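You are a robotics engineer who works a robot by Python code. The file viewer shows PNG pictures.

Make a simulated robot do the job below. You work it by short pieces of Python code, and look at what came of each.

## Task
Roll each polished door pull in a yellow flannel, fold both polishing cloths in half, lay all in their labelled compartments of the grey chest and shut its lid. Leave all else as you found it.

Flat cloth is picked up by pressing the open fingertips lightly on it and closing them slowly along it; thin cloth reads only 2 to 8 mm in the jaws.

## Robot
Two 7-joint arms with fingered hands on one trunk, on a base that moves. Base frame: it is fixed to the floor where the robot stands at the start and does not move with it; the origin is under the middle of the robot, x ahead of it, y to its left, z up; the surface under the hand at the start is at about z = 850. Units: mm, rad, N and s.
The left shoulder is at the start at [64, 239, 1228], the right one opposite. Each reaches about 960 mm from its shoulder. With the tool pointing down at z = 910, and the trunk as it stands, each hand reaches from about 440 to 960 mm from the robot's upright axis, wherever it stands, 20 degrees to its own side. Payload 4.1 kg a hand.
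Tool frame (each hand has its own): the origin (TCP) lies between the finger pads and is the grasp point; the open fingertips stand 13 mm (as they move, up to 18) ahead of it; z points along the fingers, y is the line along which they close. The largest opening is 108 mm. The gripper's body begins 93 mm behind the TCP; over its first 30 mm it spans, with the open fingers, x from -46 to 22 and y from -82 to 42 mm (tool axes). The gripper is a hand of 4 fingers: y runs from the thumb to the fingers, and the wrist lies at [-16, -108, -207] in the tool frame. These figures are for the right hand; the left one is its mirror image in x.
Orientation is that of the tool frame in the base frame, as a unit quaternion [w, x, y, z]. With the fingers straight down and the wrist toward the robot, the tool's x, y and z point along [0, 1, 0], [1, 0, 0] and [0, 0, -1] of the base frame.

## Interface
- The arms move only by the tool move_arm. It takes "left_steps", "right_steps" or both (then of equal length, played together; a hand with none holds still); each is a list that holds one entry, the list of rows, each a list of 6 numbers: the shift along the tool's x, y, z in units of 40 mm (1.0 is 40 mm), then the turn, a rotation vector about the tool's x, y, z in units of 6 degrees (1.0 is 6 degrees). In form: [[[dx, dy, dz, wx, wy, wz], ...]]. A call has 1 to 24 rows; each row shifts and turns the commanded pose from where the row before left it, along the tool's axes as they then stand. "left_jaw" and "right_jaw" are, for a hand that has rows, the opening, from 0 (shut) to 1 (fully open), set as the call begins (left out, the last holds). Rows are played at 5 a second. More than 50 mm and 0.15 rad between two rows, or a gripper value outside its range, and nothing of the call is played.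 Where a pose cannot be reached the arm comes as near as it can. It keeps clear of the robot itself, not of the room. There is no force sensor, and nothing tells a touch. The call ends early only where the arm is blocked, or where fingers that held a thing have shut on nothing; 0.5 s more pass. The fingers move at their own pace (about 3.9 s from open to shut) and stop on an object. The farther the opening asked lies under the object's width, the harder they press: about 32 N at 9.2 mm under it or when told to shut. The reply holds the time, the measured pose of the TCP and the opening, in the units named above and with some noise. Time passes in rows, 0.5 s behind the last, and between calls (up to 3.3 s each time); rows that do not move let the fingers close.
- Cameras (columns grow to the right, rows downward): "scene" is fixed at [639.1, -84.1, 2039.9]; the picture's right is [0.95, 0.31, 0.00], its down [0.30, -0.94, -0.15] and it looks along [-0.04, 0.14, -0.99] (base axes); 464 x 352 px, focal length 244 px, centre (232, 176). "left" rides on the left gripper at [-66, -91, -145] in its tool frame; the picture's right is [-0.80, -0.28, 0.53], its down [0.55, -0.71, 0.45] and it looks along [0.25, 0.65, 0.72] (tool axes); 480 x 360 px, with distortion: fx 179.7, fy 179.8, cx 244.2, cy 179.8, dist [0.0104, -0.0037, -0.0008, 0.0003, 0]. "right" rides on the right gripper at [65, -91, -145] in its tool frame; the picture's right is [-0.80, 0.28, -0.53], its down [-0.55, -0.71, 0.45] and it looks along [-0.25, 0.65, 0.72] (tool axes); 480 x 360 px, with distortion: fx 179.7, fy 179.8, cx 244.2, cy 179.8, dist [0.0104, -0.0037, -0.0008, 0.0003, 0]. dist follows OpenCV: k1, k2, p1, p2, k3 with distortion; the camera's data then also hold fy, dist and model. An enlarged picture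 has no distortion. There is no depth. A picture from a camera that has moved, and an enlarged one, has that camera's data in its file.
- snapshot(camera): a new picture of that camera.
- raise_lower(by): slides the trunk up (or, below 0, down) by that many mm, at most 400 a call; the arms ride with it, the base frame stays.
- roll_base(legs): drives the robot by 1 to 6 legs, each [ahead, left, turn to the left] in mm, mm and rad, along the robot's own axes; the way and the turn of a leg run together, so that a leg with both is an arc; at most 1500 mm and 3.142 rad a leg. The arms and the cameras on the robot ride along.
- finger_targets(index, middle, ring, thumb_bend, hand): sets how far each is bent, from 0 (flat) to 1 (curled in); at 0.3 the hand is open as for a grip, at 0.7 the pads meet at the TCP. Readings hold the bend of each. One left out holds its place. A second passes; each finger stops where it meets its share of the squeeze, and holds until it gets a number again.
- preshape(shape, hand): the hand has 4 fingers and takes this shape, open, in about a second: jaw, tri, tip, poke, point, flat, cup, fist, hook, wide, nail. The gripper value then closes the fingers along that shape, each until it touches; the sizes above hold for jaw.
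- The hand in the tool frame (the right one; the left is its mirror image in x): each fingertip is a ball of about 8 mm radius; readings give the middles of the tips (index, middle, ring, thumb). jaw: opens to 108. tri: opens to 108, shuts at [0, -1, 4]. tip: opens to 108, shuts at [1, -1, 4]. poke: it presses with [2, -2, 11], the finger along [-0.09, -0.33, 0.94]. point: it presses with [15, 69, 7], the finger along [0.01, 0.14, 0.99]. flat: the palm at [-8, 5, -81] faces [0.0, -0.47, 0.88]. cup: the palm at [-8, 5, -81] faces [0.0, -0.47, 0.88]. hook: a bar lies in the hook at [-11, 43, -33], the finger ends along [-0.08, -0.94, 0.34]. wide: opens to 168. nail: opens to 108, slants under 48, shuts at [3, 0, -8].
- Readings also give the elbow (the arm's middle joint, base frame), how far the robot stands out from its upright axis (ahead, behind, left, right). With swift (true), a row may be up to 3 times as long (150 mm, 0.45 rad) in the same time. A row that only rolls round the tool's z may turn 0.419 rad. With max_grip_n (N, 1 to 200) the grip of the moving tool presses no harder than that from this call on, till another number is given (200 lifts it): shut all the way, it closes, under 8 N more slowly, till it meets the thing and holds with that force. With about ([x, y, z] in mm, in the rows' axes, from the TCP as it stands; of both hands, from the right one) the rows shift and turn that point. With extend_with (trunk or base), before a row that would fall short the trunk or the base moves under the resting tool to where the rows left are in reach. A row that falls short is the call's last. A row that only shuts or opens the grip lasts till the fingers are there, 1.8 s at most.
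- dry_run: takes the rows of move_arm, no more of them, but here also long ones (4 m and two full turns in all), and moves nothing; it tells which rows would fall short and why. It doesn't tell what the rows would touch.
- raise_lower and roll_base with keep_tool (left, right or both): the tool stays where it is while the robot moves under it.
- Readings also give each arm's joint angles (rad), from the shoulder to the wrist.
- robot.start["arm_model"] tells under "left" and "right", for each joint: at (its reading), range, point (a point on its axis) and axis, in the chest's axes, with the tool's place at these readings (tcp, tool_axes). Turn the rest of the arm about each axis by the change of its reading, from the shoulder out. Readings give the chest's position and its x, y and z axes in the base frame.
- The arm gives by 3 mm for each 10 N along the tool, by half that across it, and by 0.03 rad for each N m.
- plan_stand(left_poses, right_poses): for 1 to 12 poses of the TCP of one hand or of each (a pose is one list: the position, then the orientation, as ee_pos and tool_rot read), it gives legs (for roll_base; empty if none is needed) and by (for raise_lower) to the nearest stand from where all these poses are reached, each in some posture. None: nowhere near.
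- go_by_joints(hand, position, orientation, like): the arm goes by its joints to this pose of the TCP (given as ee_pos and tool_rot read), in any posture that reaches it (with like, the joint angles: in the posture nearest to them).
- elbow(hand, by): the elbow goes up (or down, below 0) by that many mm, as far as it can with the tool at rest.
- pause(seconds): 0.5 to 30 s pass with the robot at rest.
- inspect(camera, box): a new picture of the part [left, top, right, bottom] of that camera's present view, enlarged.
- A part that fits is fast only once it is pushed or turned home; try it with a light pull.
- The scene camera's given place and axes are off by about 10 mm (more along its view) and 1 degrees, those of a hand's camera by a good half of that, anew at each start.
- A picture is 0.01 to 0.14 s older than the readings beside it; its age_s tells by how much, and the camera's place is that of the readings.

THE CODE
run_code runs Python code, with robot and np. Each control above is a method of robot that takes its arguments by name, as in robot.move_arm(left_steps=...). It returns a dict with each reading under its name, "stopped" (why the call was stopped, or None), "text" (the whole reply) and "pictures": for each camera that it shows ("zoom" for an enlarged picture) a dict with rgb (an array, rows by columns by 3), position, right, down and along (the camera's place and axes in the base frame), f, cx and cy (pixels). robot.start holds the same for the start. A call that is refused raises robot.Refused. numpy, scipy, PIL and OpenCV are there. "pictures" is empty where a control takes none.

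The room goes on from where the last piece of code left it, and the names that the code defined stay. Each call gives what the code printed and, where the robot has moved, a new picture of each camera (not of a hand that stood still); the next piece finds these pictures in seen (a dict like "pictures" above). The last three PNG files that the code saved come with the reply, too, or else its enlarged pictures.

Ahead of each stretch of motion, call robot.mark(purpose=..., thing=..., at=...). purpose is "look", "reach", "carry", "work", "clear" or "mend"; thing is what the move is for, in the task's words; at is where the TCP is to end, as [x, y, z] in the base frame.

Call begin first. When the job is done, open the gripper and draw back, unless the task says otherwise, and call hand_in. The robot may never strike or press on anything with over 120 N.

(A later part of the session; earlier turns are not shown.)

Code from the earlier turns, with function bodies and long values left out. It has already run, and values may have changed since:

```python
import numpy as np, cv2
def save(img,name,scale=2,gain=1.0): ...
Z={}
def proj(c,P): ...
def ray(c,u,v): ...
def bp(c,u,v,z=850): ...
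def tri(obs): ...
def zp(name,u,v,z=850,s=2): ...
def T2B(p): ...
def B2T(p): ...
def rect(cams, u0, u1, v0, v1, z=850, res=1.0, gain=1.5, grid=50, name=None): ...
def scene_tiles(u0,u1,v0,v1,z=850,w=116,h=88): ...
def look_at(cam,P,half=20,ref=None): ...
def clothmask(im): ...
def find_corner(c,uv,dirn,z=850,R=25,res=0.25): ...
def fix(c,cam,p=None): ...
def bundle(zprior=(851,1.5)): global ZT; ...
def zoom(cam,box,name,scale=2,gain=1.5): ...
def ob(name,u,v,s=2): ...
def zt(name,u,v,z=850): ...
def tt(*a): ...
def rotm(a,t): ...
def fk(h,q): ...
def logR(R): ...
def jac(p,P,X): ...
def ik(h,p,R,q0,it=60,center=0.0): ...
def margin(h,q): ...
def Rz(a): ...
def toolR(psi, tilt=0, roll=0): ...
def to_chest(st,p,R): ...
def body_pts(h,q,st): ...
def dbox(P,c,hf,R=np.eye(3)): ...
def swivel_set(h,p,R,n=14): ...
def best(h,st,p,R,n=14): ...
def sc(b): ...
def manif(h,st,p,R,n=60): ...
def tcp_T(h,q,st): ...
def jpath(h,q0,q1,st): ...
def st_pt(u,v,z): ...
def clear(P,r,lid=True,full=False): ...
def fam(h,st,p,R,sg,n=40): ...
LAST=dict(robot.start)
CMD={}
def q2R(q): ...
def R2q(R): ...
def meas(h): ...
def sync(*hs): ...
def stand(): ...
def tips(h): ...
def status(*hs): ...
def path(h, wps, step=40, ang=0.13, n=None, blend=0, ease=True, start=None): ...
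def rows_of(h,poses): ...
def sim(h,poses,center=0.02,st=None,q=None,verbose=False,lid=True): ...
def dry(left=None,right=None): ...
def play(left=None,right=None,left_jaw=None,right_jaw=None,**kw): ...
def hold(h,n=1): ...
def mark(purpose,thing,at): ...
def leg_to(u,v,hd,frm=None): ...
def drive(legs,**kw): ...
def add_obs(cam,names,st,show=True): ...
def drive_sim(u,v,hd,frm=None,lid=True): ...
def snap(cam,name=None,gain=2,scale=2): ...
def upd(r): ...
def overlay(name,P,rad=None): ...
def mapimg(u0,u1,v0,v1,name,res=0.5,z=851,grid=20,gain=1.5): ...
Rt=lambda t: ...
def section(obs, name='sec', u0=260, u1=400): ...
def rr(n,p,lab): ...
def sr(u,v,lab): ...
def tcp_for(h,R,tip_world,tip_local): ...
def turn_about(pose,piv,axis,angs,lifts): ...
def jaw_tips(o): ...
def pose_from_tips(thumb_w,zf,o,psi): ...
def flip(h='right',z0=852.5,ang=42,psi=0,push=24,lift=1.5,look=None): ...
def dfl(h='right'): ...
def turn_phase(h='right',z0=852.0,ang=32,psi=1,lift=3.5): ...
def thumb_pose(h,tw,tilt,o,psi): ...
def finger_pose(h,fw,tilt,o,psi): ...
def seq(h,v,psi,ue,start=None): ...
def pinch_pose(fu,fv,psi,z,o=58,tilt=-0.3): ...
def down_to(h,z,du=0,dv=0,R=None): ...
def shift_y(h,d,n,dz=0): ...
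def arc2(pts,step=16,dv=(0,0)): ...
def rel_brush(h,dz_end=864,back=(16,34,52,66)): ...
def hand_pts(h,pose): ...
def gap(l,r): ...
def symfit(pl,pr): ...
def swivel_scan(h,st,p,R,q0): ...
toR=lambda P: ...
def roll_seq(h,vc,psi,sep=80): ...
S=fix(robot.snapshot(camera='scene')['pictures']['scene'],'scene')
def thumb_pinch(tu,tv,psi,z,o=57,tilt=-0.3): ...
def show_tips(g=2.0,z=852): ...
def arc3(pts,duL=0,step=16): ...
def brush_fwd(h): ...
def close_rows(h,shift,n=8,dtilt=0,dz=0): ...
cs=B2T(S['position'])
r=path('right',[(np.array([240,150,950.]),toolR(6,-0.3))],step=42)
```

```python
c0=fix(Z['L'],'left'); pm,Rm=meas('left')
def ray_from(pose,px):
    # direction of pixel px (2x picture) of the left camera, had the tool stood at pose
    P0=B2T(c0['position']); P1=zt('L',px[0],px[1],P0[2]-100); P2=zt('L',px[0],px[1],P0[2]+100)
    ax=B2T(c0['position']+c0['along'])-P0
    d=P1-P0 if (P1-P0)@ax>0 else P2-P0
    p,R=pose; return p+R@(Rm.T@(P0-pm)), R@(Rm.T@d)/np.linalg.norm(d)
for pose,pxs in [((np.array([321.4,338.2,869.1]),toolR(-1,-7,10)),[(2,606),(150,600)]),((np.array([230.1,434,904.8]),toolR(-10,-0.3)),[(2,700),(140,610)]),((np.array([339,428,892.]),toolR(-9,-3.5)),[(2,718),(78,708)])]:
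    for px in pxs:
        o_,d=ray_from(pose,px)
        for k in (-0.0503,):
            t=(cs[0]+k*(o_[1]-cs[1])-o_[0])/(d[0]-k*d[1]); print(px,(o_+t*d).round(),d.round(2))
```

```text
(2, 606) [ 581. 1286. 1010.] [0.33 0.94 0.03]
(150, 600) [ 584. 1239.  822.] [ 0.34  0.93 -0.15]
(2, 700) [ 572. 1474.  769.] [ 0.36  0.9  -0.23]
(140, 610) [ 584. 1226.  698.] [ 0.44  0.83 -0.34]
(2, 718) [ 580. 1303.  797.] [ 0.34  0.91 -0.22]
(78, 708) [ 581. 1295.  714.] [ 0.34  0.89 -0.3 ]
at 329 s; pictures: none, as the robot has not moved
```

```python
GC=np.array([630,802,867.]); RC=toolR(-90,-1,5)
l=path('left',[(np.array([560,740,935.]),toolR(-78,-1,4)),(GC+[0,0,30],RC)],step=40,blend=0.8)
sim('left',l,center=0,verbose=True)
play(left=l,left_jaw=0.45)
status('left')
snap('left','L',gain=2)
overlay('L',[[572,801.5,873.5],[700,801.5,873.5]]+[np.r_[t[:2],863] for t in tips('left')])
```

```text
[410. 597. 936.] [ 0.58  0.4  -0.65  2.2   0.63 -1.61  0.33] ez 945 clr 29 0.0
[436. 622. 936.] [ 0.6   0.46 -0.59  2.14  0.76 -1.54  0.18] ez 959 clr 52 0.0
[463. 647. 936.] [ 0.62  0.52 -0.54  2.06  0.89 -1.49  0.03] ez 975 clr 74 0.0
[489. 672. 935.] [ 0.66  0.56 -0.5   1.97  1.01 -1.44 -0.14] ez 991 clr 96 0.0
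[515. 697. 935.] [ 0.7   0.6  -0.48  1.86  1.13 -1.42 -0.31] ez 1009 clr 115 0.0
[541. 722. 935.] [ 0.74  0.62 -0.46  1.73  1.24 -1.42 -0.5 ] ez 1027 clr 132 0.0
[567. 746. 929.] [ 0.8   0.63 -0.46  1.57  1.33 -1.42 -0.69] ez 1043 clr 145 0.0
[592. 769. 917.] [ 0.85  0.63 -0.46  1.39  1.4  -1.44 -0.89] ez 1058 clr 154 0.0
[617. 791. 904.] [ 0.93  0.6  -0.47  1.17  1.45 -1.46 -1.11] ez 1076 clr 164 0.0
[630. 802. 897.] [ 0.97  0.58 -0.48  1.03  1.47 -1.48 -1.23] ez 1089 clr 166 0.0
left sim rows 10 err 0.0 min clear 29.0 min margin 0.31 q end [ 0.97  0.58 -0.48  1.03  1.47 -1.48 -1.23]
t 331.8 stand [-1.2330e+02  5.7320e+02 -3.0000e-01  1.2274e+03] stopped: None
left [630.5 801.9 896.3] cmd-meas [-0.5  0.1  0.7] [-0.  -0.2 -0.1] open 46.4 [0.52, 0.52, 0.52, 0.53] q [ 0.96  0.58 -0.46  1.06  1.45 -1.49 -1.21] elbow [ 283.  952. 1084.] clear 169
at 332 s; pictures: scene, left, L.png
```

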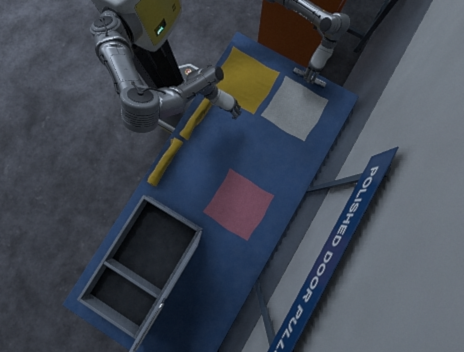

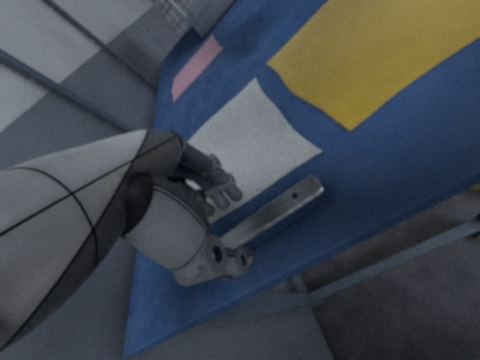

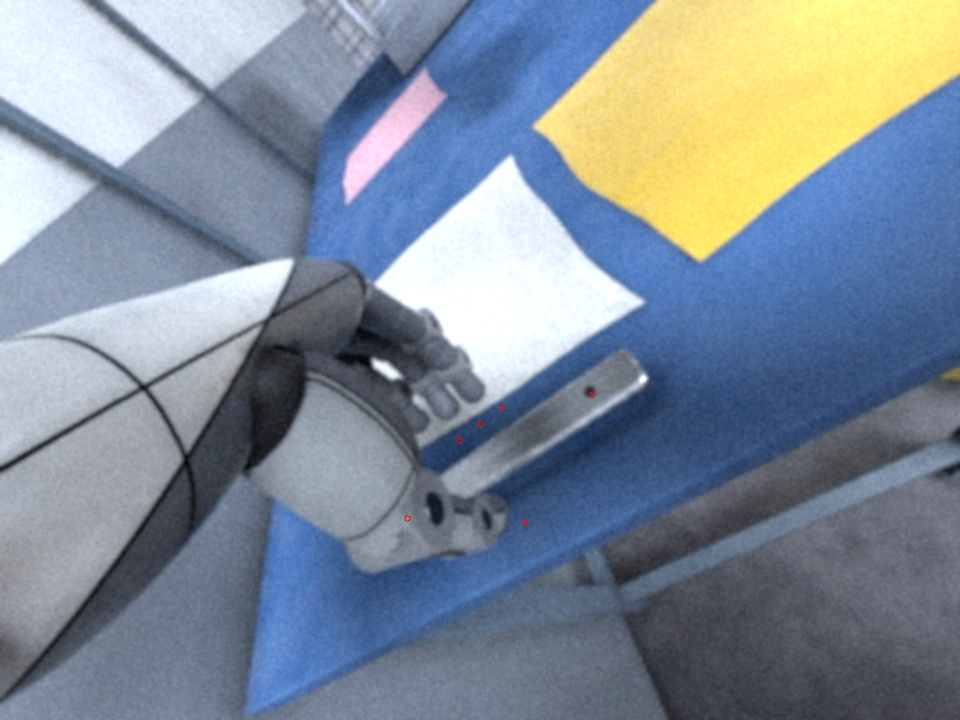

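```python
GC=np.array([630,800.3,867.])
play(left=path('left',[(GC,RC)],step=12))
play(left=hold('left',6),left_jaw=0.155,max_grip_n=20)
print(LAST['left_opening'],dfl('left'),tips('left').round(1).tolist()); zgrip=meas('left')[0][2]
snap('left','L0',gain=2)
if 18<LAST['left_opening']<24:
    mark('carry','third door pull to its yellow flannel',[318,626,869])
    play(left=path('left',[(GC+[0,0,15],RC),(GC+[-15,-15,55],toolR(-84,-1,5))],step=18,blend=0.4))
status('left'); snap('left','L',gain=2)
mapimg(170,530,470,820,'m')
```

```text
21.8 [ 0.1  1.5 -1.2] [[623.1, 784.9, 861.0], [640.7, 784.4, 863.8], [657.7, 785.7, 868.3], [631.1, 818.8, 863.4]]
t 337.5 stand [-1.2310e+02  5.7340e+02 -3.0000e-01  1.2274e+03] stopped: None
left [614.5 786.2 921.3] cmd-meas [ 0.5 -0.9  0.7] [ 0.  -0.3  0. ] open 22.3 [0.63, 0.63, 0.64, 0.62] q [ 0.9   0.61 -0.44  1.29  1.4  -1.46 -0.97] elbow [ 266.  970. 1069.] clear 162
at 338 s; pictures: scene, left, L0.png, L.png, m.png
```

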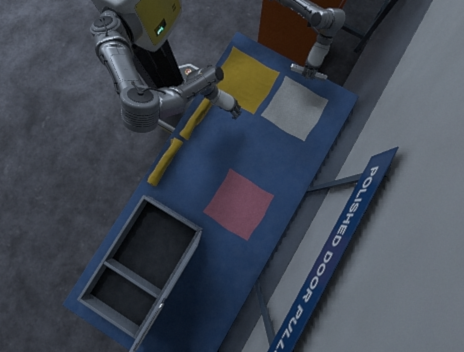

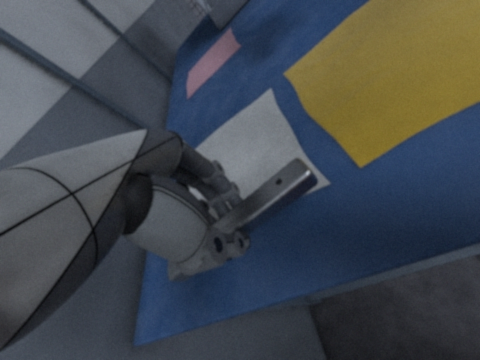

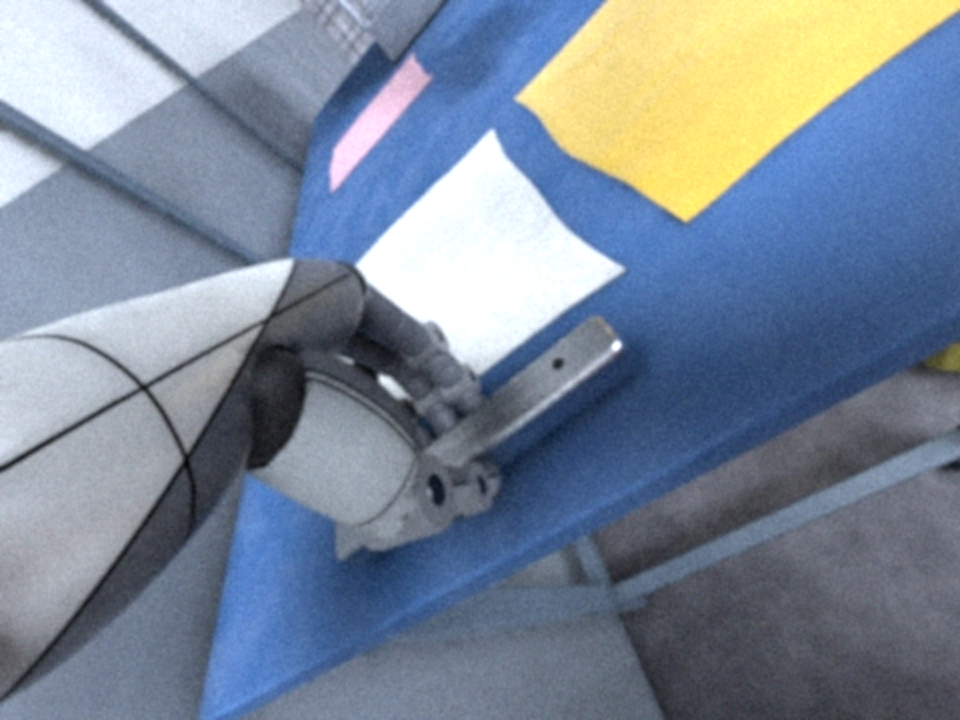

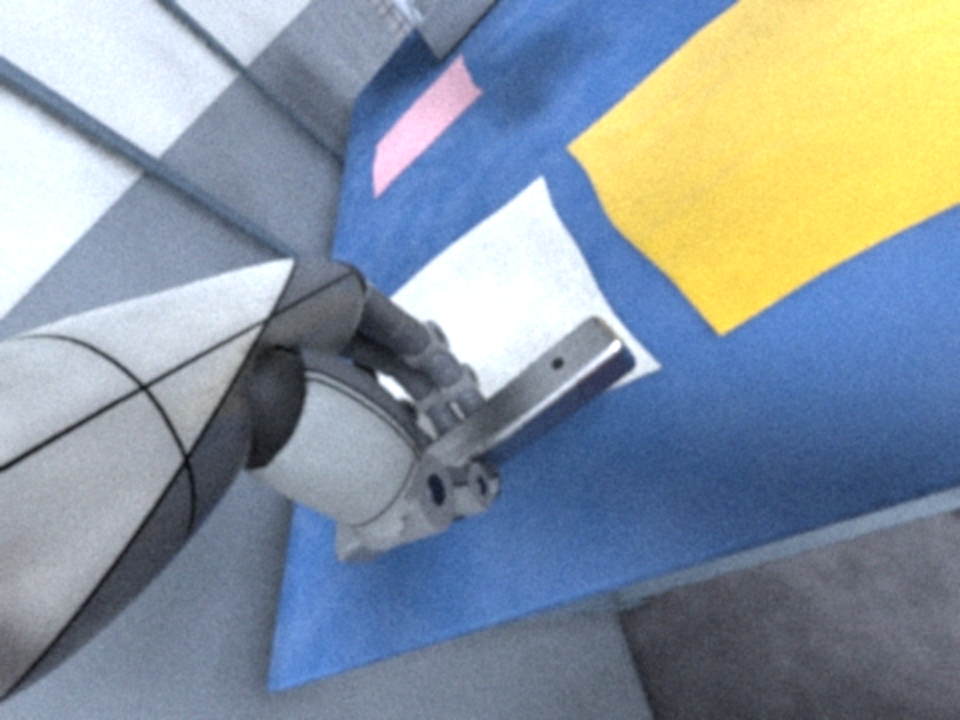

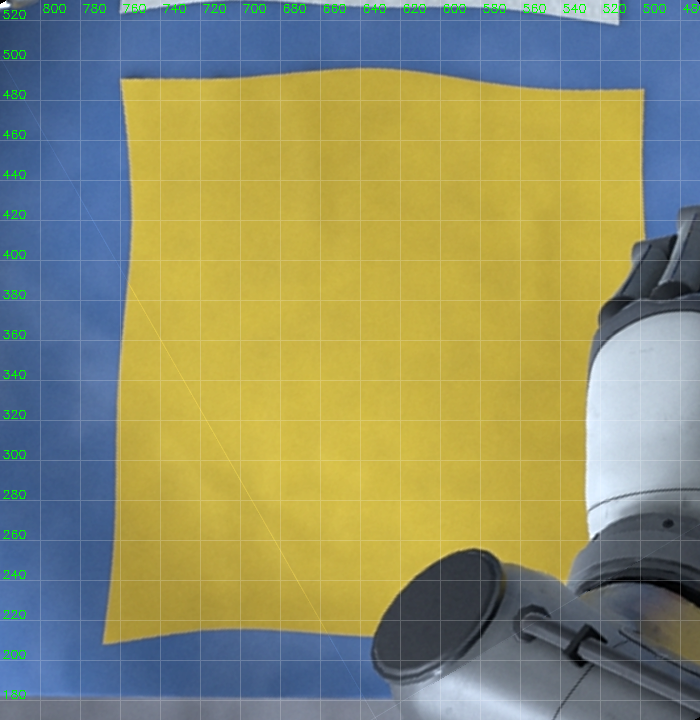

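```python
drive([leg_to(-272,580,0)])
status()
RP=toolR(-1.3,-1,5); PP=np.array([324,626,zgrip+2.6])
l=path('left',[(np.array([365,680,915.]),toolR(-25,-1,5)),(PP+[0,0,20],RP)],step=42,ang=0.135,blend=0.8)
l+=path('left',[(PP+[0,0,6],RP),(PP,RP)],n=3,start=l[-1],ease=False)
print(PP,gap(l,hold('right'))); sim('left',l,center=0)
```

```text
t 339.5 stand [-2.6580e+02  5.8120e+02 -2.0000e-01  1.2274e+03] stopped: None
left [471.7 794.9 921.4] cmd-meas [0. 0. 0.] [0. 0. 0.] open 21.2 [0.63, 0.63, 0.63, 0.62] q [ 0.9   0.61 -0.43  1.29  1.4  -1.46 -0.97] elbow [ 123.  979. 1069.] clear 172
right [242.2 431.8 949.3] cmd-meas [0. 0. 0.] [0. 0. 0.] open 57.8 [0.48, 0.49, 0.49, 0.49] q [ 1.83  0.99 -1.98  2.24 -2.33  0.99 -1.29] elbow [ 125.  159. 1385.] clear 225
[324.  626.  868.4] [316. 300. 283. 268. 252. 228. 195. 164. 135. 110.  84.  70.  71.  73.
  74.]
left sim rows 15 err 0.0 min clear 72.0 min margin 0.22 q end [ 0.53  0.21 -0.78  1.9  -0.03 -1.74  0.87]
at 340 s; pictures: scene, right, left
```

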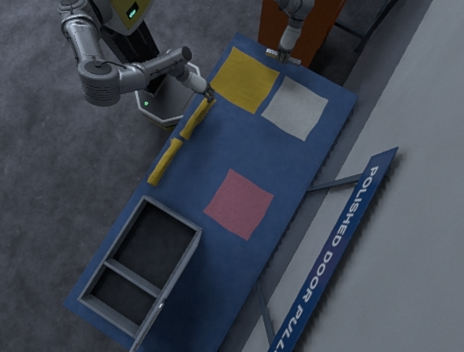

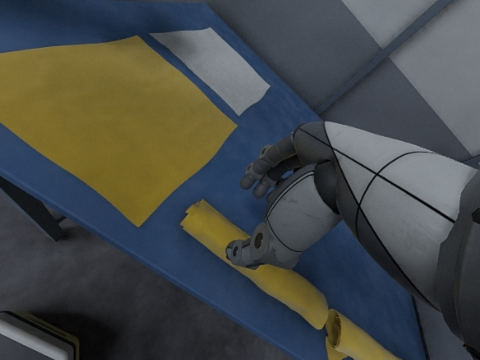

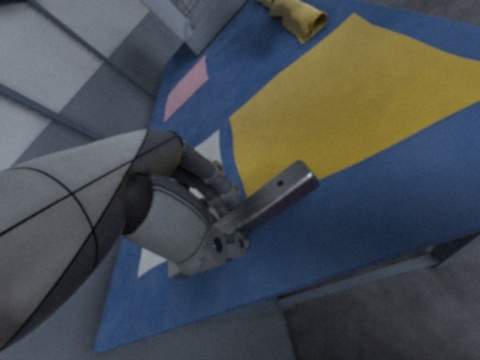

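```python
PP=np.array([327,626,868.4])
l=path('left',[(np.array([365,680,915.]),toolR(-25,-1,5)),(PP+[0,0,20],RP)],step=42,ang=0.135,blend=0.8)
l+=path('left',[(PP+[0,0,6],RP),(PP,RP)],n=3,start=l[-1],ease=False)
play(left=l); status('left')
snap('right','R',gain=1.6)
mapimg(170,530,470,820,'m',z=874)
for px in [(275,450),(180,370),(100,305),(30,255)]: print(zt('R',*px,851))
```

```text
t 343.0 stand [-2.6700e+02  5.8020e+02 -2.0000e-01  1.2273e+03] stopped: None
left [326.3 625.1 868.5] cmd-meas [ 0.7  0.9 -0.1] [-0.1  0.1  0.2] open 19.5 [0.63, 0.62, 0.63, 0.63] q [ 0.56  0.24 -0.81  1.91 -0.   -1.74  0.91] elbow [ 31. 867. 920.] clear 73
[204.5 510.7 851. ]
[212.4 578.7 851. ]
[217.6 631.2 851. ]
[218.8 671.2 851. ]
at 343 s; pictures: scene, left, R.png, m.png
```

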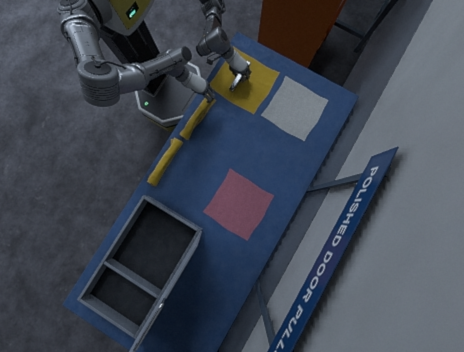

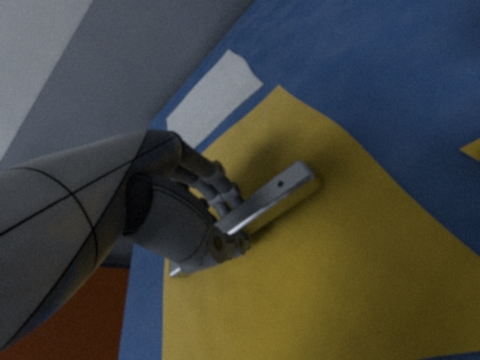

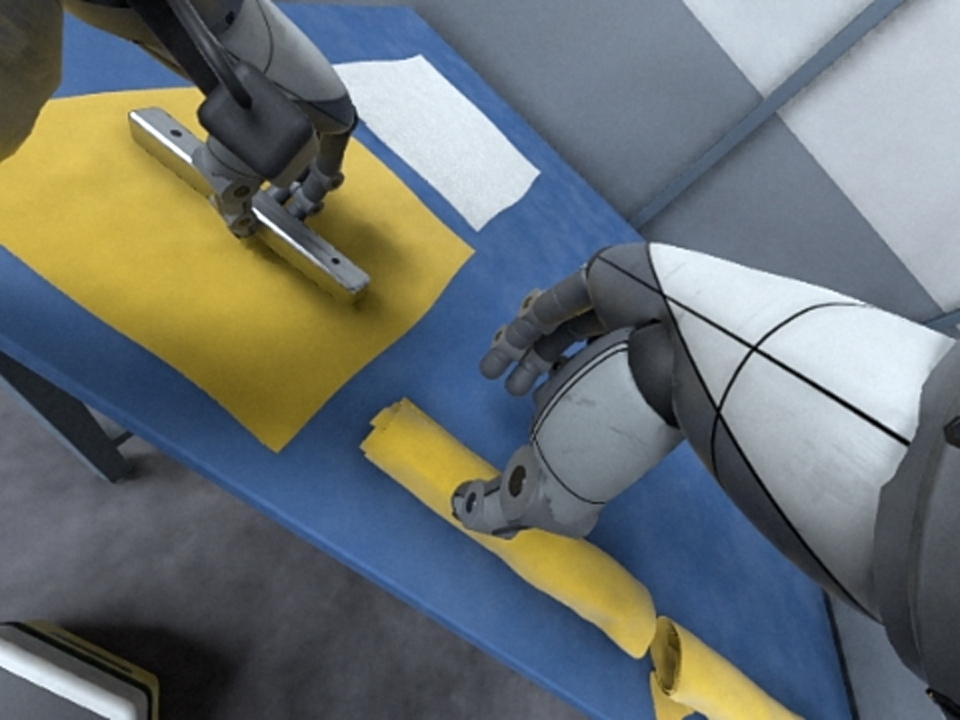

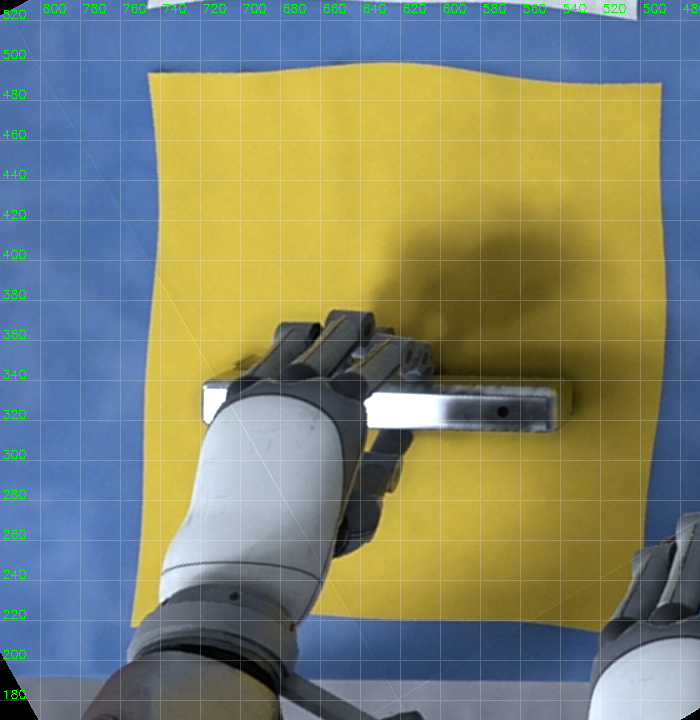

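```python
PL=thumb_pinch(221,716,-11,880,o=60); PR=thumb_pinch(214,547,8,880,o=60)
mark('reach','near edge of the third yellow flannel',np.r_[PL[0][:2],859])
l=hold('left',2)+path('left',[(CMD['left'][0]+[0,0,32],None),(PL[0]+[28,-25,24],PL[1]),PL],step=22,blend=0.5)
r=hold('right',4)+path('right',[(PR[0]+[-3,-40,32],PR[1]),PR],n=len(l)-4,blend=0.5)
print(gap(l,r)); sim('left',l,center=0); sim('right',r,center=0)
play(left=l,right=r,left_jaw=0.57,right_jaw=0.565)
status()
show_tips(1.8)
```

```text
[73. 73. 72. 70. 72. 58. 48. 35. 20. 14.]
left sim rows 10 err 0.001 min clear 71.0 min margin 0.2 q end [ 0.34  0.44 -0.66  2.26  0.18 -1.68  0.73]
right sim rows 10 err 0.0 min clear 152.0 min margin 0.3 q end [ 1.7   0.59 -1.89  1.99 -2.36  1.1  -1.18]
t 347.6 stand [-2.6740e+02  5.8150e+02 -2.0000e-01  1.2266e+03] stopped: None
left [258.7 708.  880.1] cmd-meas [ 0.6  0.5 -0.1] [ 0.   0.1 -0.2] open 59.6 [0.47, 0.47, 0.47, 0.48] q [ 0.35  0.44 -0.66  2.26  0.17 -1.69  0.74] elbow [-40. 954. 903.] clear 123
right [252.1 553.9 880.7] cmd-meas [ 0.5 -1.4 -0.7] [-0.2  0.2  0.2] open 60.3 [0.48, 0.48, 0.47, 0.48] q [ 1.7   0.6  -1.88  2.01 -2.37  1.11 -1.17] elbow [ 191.  280. 1313.] clear 155
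[[294.6, 691.8], [296.5, 709.9], [301.6, 727.1], [222.5, 719.4], [287.9, 568.0], [291.6, 548.4], [294.5, 531.8], [213.3, 545.2]]
at 348 s; pictures: scene, right, left, L.png, R.png
```

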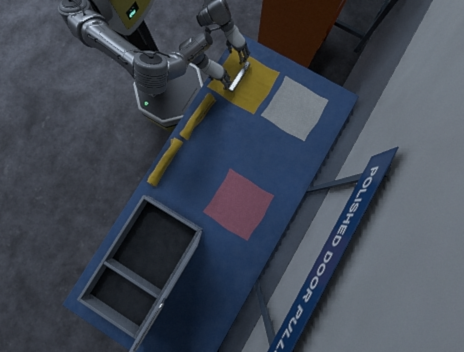

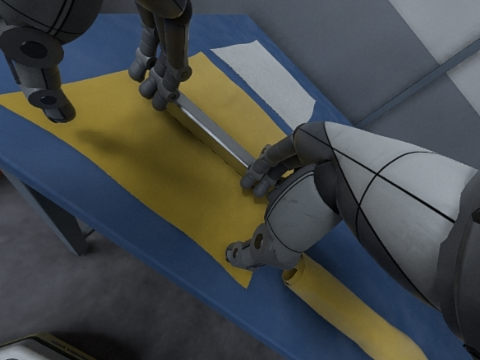

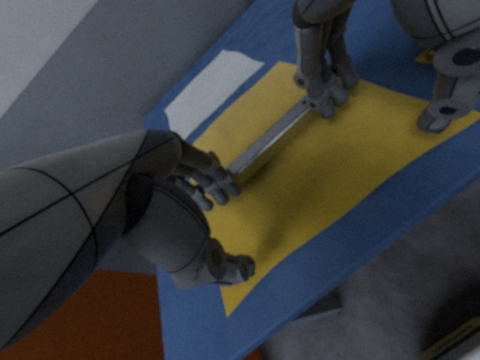

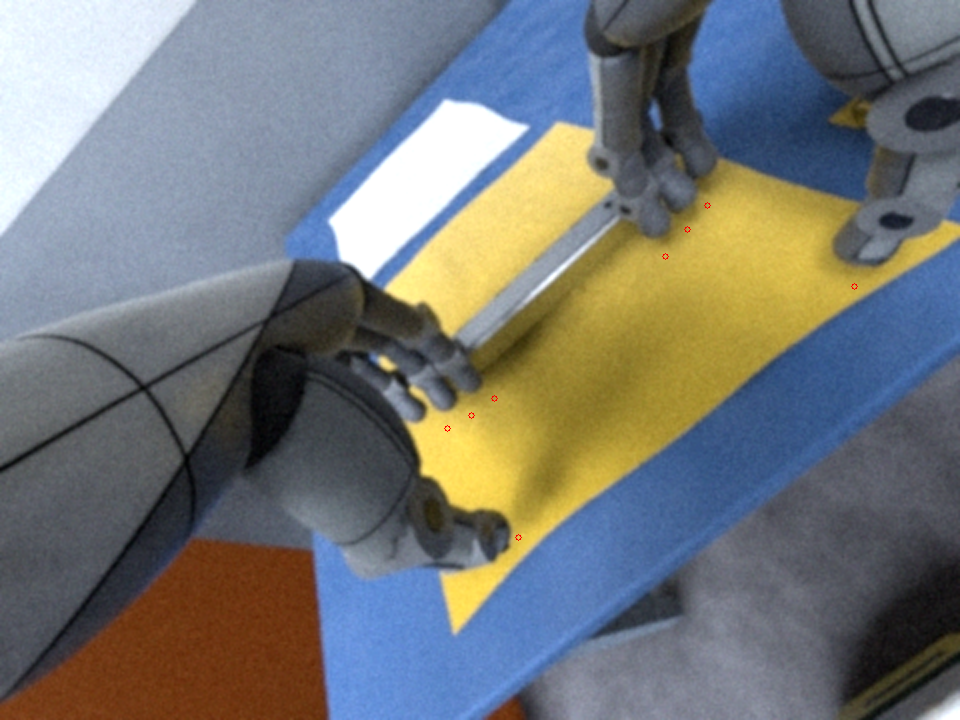

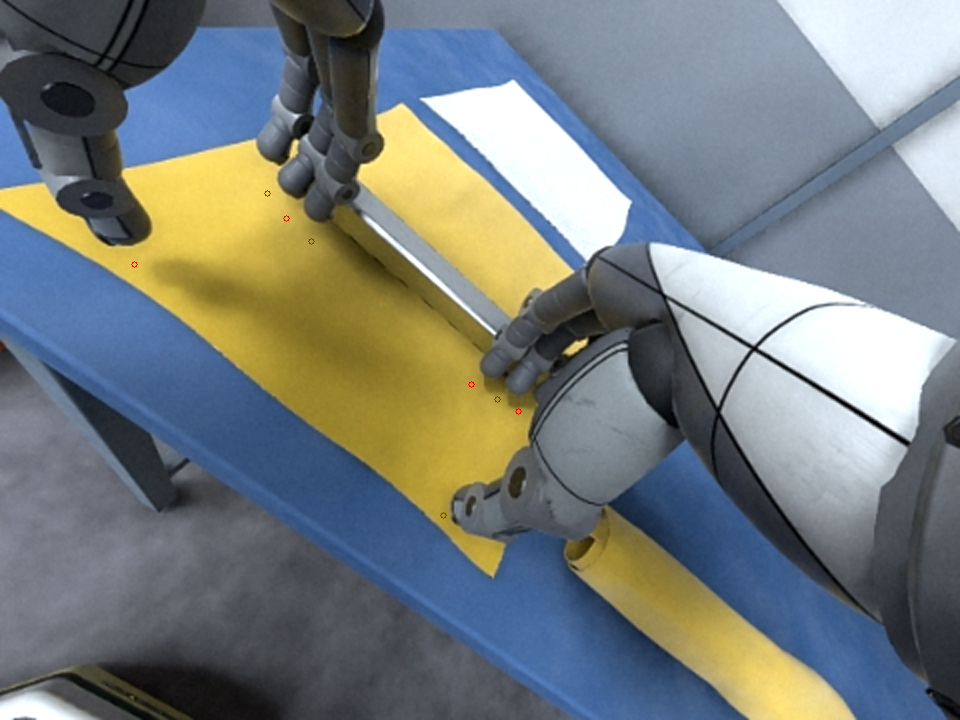

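```python
play(left=down_to('left',859,du=-2),right=down_to('right',859))
print(dfl('left'),dfl('right'))
for h in('left','right'): print(h,tips(h).round(1).tolist())
if max(dfl('left')[2],dfl('right')[2])<5.5:
    mark('work','third yellow flannel: pinch its near edge',CMD['right'][0]+[11,0,0])
    play(left=close_rows('left',11,9,dtilt=-2.5,dz=-0.3),right=close_rows('right',11,9,dtilt=-2.5,dz=-0.3),left_jaw=0.14,right_jaw=0.14,max_grip_n=7.5)
    print(LAST['left_opening'],LAST['right_opening'],dfl('left'),dfl('right'))
snap('left','L',gain=2.0); snap('right','R',gain=2.0)
```

```text
[-0.5 -0.7  3.6] [-0.7  1.7  3.8]
left [[292.6, 691.6, 858.9], [295.0, 710.3, 858.9], [299.7, 726.9, 862.5], [220.6, 719.4, 859.5]]
right [[287.7, 568.2, 859.0], [291.4, 548.6, 859.0], [294.3, 532.1, 862.7], [213.2, 545.5, 859.9]]
11.1 10.1 [-0.4 -1.5  3.4] [-1.1  1.8  3.7]
at 351 s; pictures: scene, right, left, L.png, R.png
```

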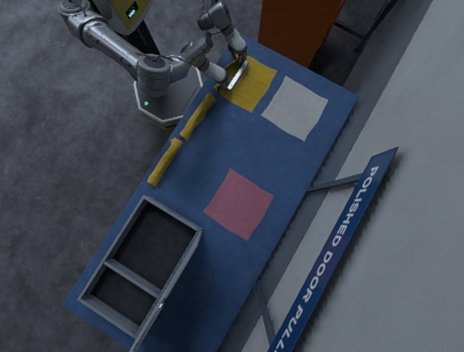

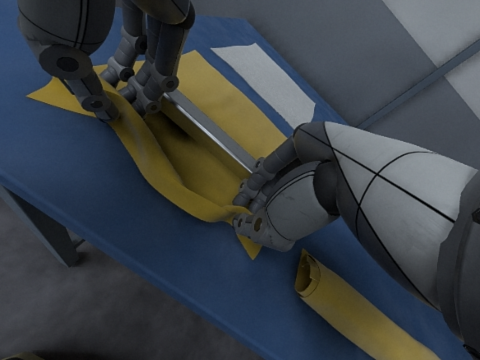

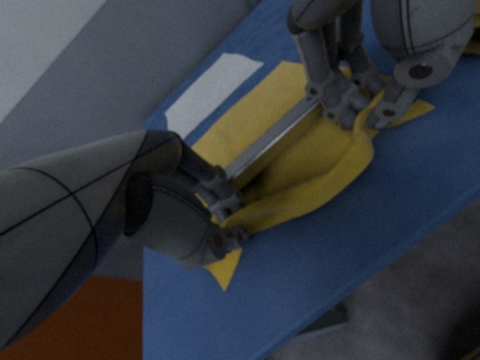

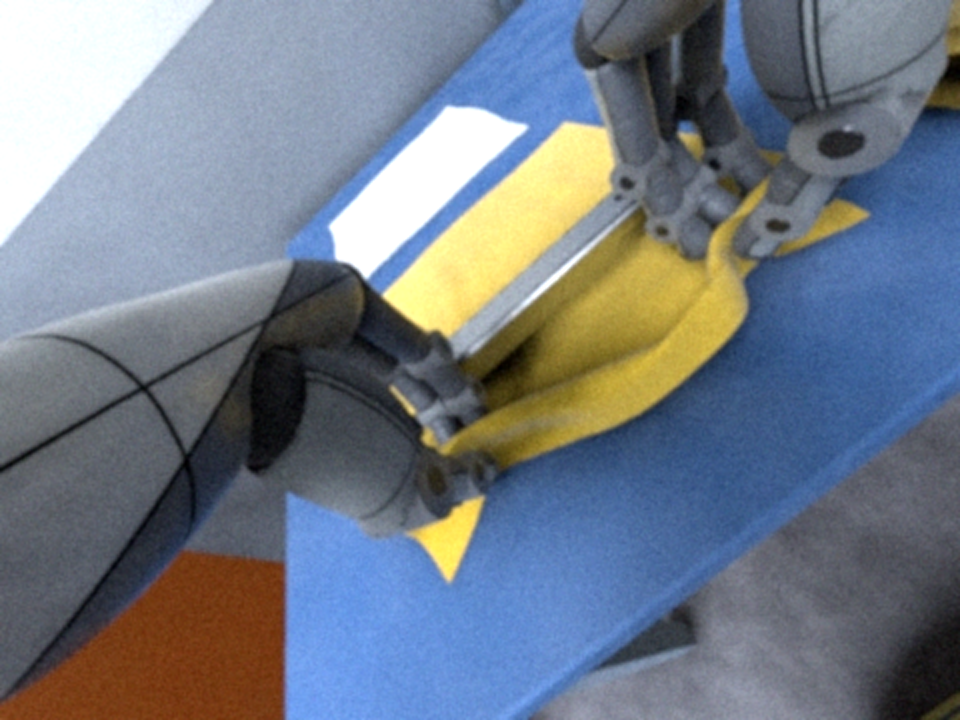

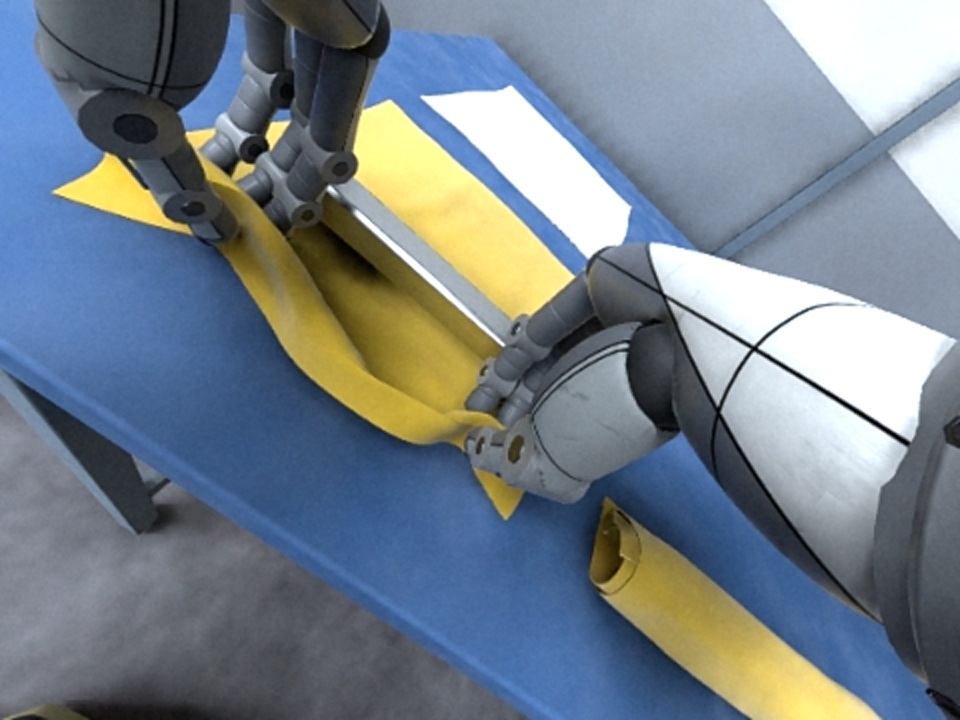

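```python
play(left=close_rows('left',2,2),right=close_rows('right',2,2),left_jaw=0,right_jaw=0,max_grip_n=8)
print(LAST['left_opening'],LAST['right_opening'],meas('left')[0].round(1),meas('right')[0].round(1))
mapimg(200,520,470,820,'m',z=875)
```

```text
0.0 5.9 [268.7 704.7 864. ] [263.4 555.6 862.2]
at 352 s; pictures: scene, right, left, m.png
```

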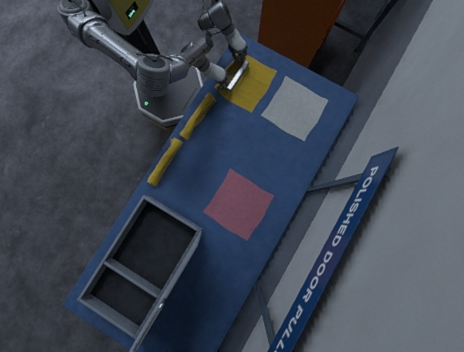

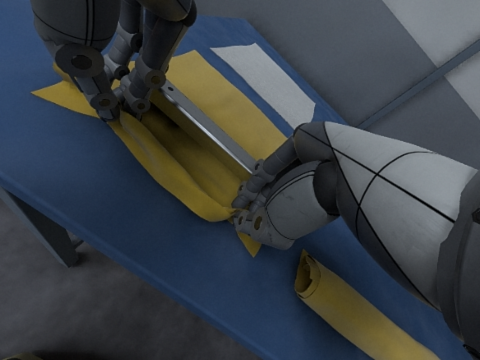

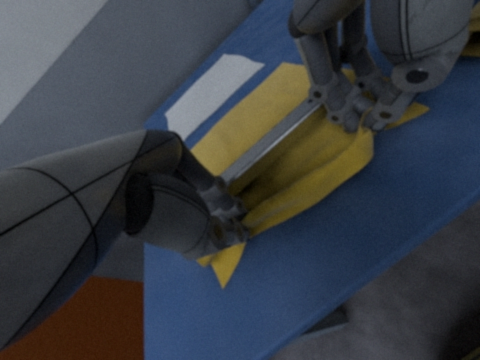

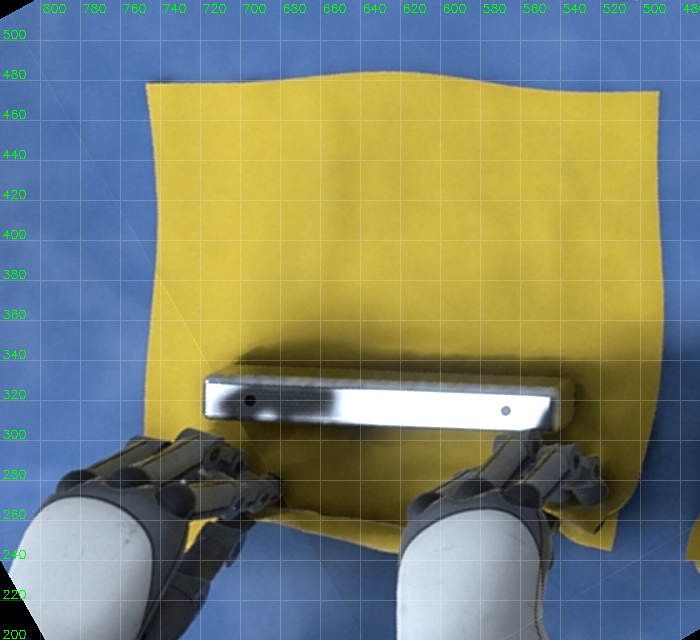

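```python
print(tips('left').round(1).tolist(),LAST['left_bend'])
zoom('right',[50,50,190,155],'Rz',gain=2.2)
zoom('left',[180,160,320,300],'Lz',gain=2.2)
```

```text
[[270.7, 694.1, 859.9], [274.2, 713.2, 858.5], [275.5, 730.7, 863.9], [258.6, 705.7, 859.3]] [0.7, 0.71, 0.71, 0.7]
at 352 s; pictures: Rz.png, Lz.png
```

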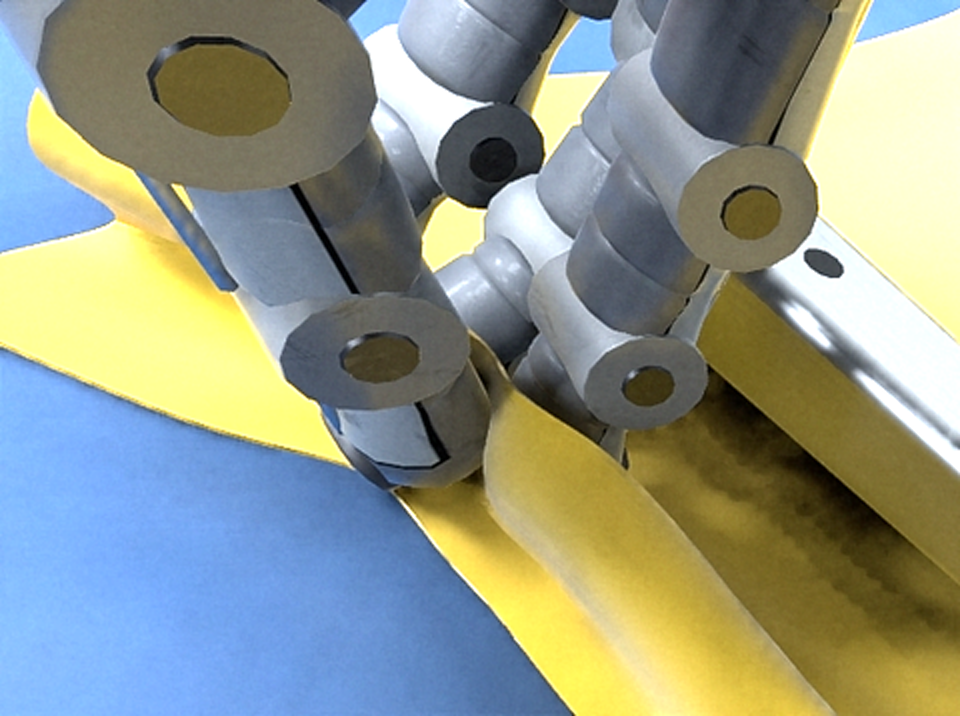

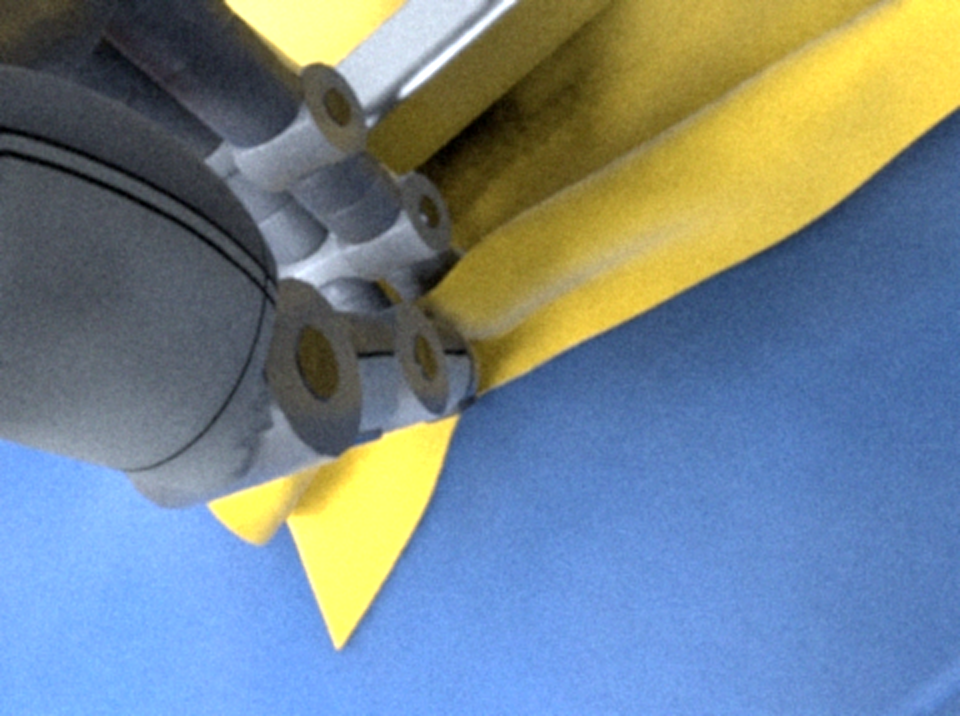

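```python
mark('work','third yellow flannel: fold its near edge over the pull',[338,556,890])
l,r=arc3([(266,876),(280,894),(298,902)],duL=6,step=11)
play(left=l,right=r)
print(LAST['left_opening'],LAST['right_opening'],dfl('left'),dfl('right'))
snap('left','L',gain=2.0); snap('right','R',gain=2.0)
```

```text
0.0 5.7 [-0.5 -0.5  0.1] [-0.5  1.4  1.1]
at 355 s; pictures: scene, right, left, L.png, R.png
```

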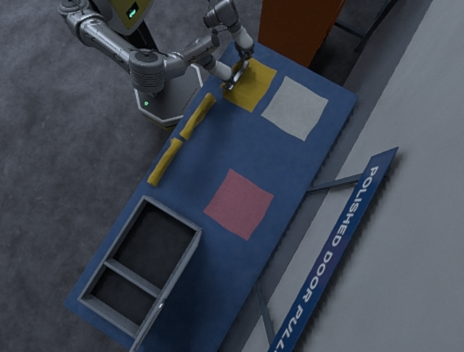

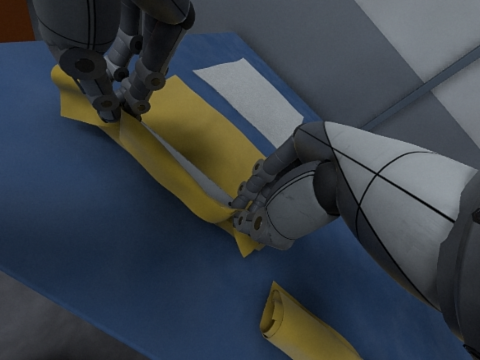

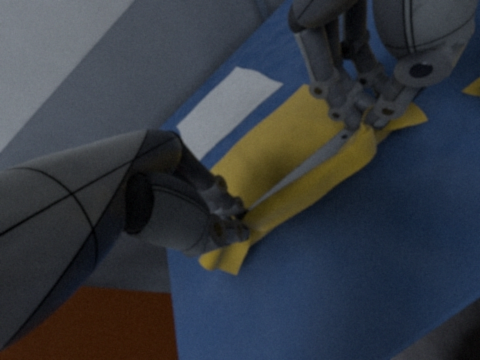

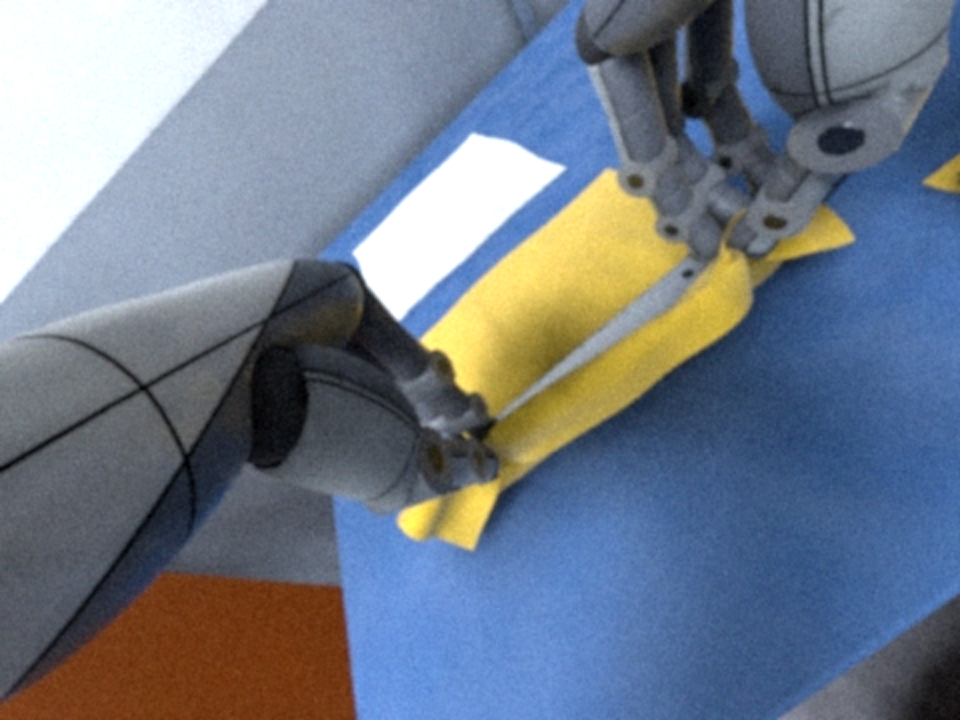

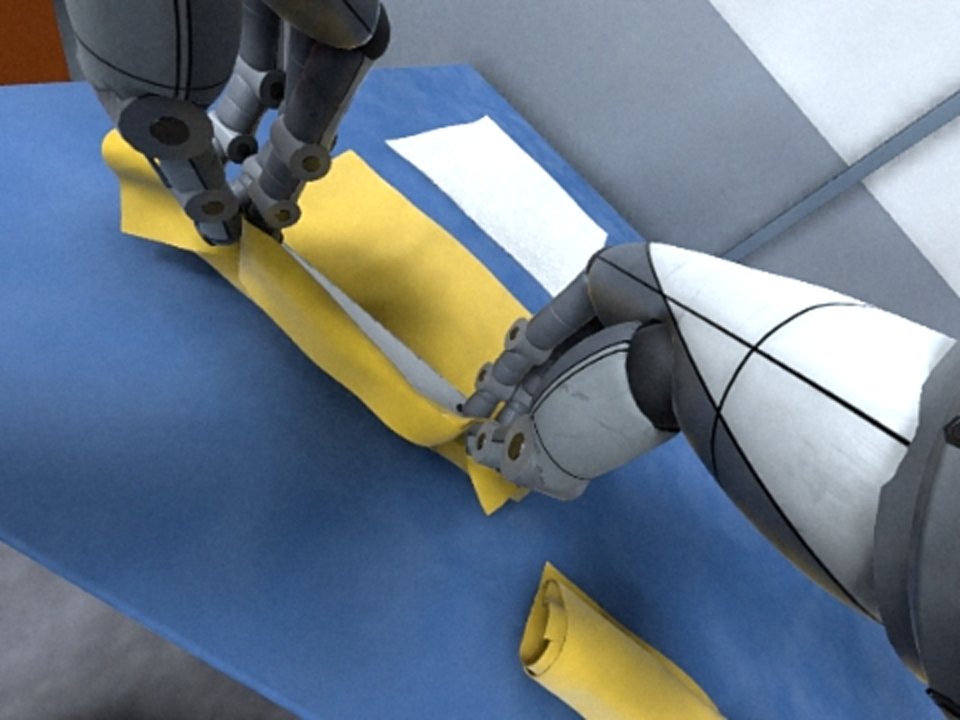

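```python
l,r=arc3([(320,899),(333,893),(340,890)],duL=6,step=12)
play(left=l,right=r)
print(LAST['left_opening'],LAST['right_opening'],dfl('left'),dfl('right'))
snap('right','R0',gain=2.0)
mapimg(260,420,470,820,'m0',z=878)
```

```text
0.0 5.7 [-1.  -0.2  0.5] [-1.1  1.9  1.6]
at 356 s; pictures: scene, right, left, R0.png, m0.png
```

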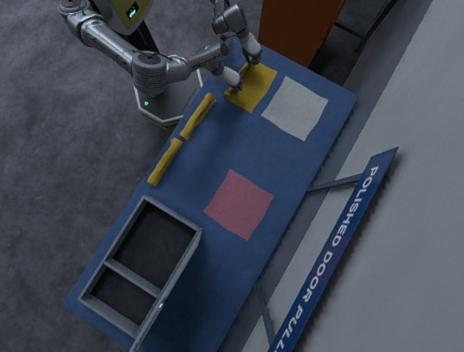

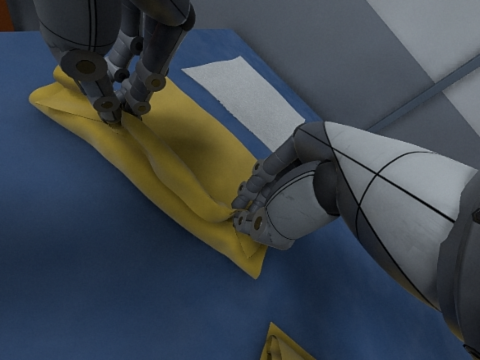

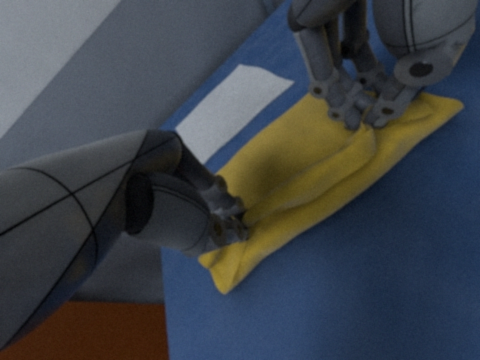

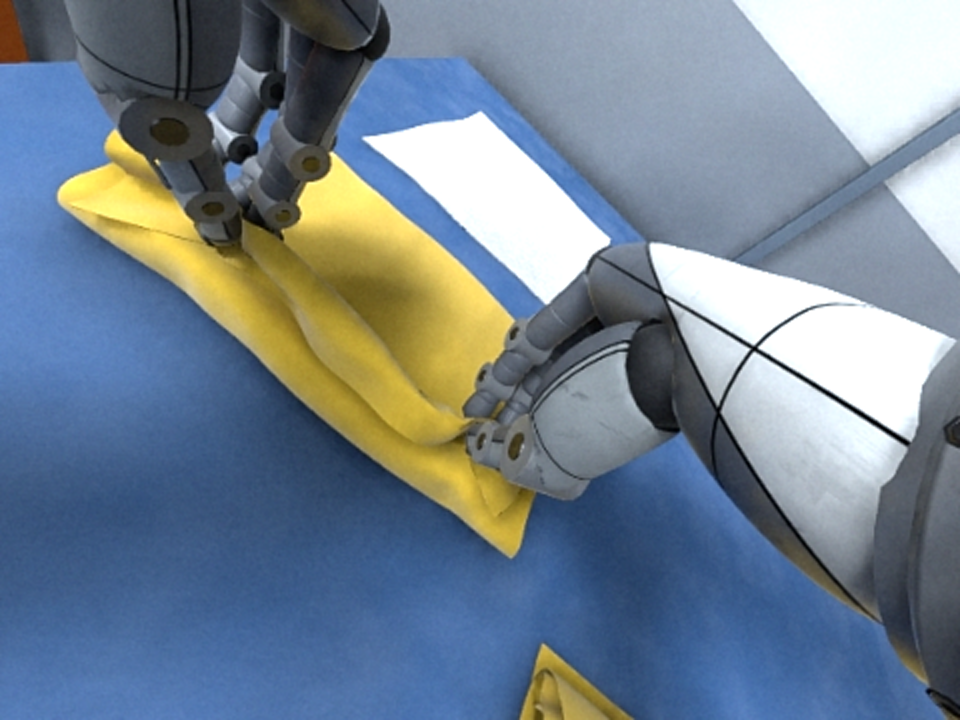

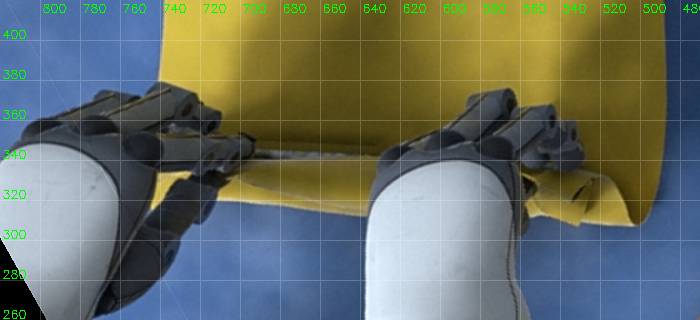

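```python
mark('clear','third yellow flannel: let go and sweep its end flat',[430,556,890])
def sweep_thumb(h,psi,pts,du=0,o=32,tilt=-2.8):
    p,R=CMD[h]; v=(p+R@[0,-(o/2+9),2.6])[1]
    return [(p+[0,0,2],R)]*4+[thumb_pose(h,[u+du,v,z],tilt,o,psi) for u,z in pts]
pts=[(316,887.5),(327,886.5),(340,885.5),(351,879),(359,868),(371,863.5),(385,863.5),(396,866),(402,878),(404,890)]
l=sweep_thumb('left',-11,pts,du=6); r=sweep_thumb('right',8,pts)
play(left=l,right=r,left_jaw=0.3,right_jaw=0.3)
status()
snap('left','L',gain=2.0); snap('right','R',gain=1.8)
mapimg(260,520,470,820,'m',z=855)
```

```text
t 359.8 stand [-2.6620e+02  5.8130e+02 -2.0000e-01  1.2284e+03] stopped: None
left [433.7 703.9 894. ] cmd-meas [ 0.4  0.7 -0.2] [-0.   0.1  0. ] open 30.2 [0.58, 0.58, 0.58, 0.59] q [ 0.64  0.4  -0.58  1.75  0.32 -1.43  0.63] elbow [ 63. 922. 960.] clear 82
right [428.  557.2 895.1] cmd-meas [ 0.4 -1.5 -1.3] [-0.3  0.1 -0. ] open 30.4 [0.58, 0.58, 0.58, 0.59] q [ 1.7   0.56 -1.92  1.44 -2.12  0.74 -1.63] elbow [ 194.  292. 1309.] clear 167
at 360 s; pictures: scene, right, left, L.png, R.png, m.png
```

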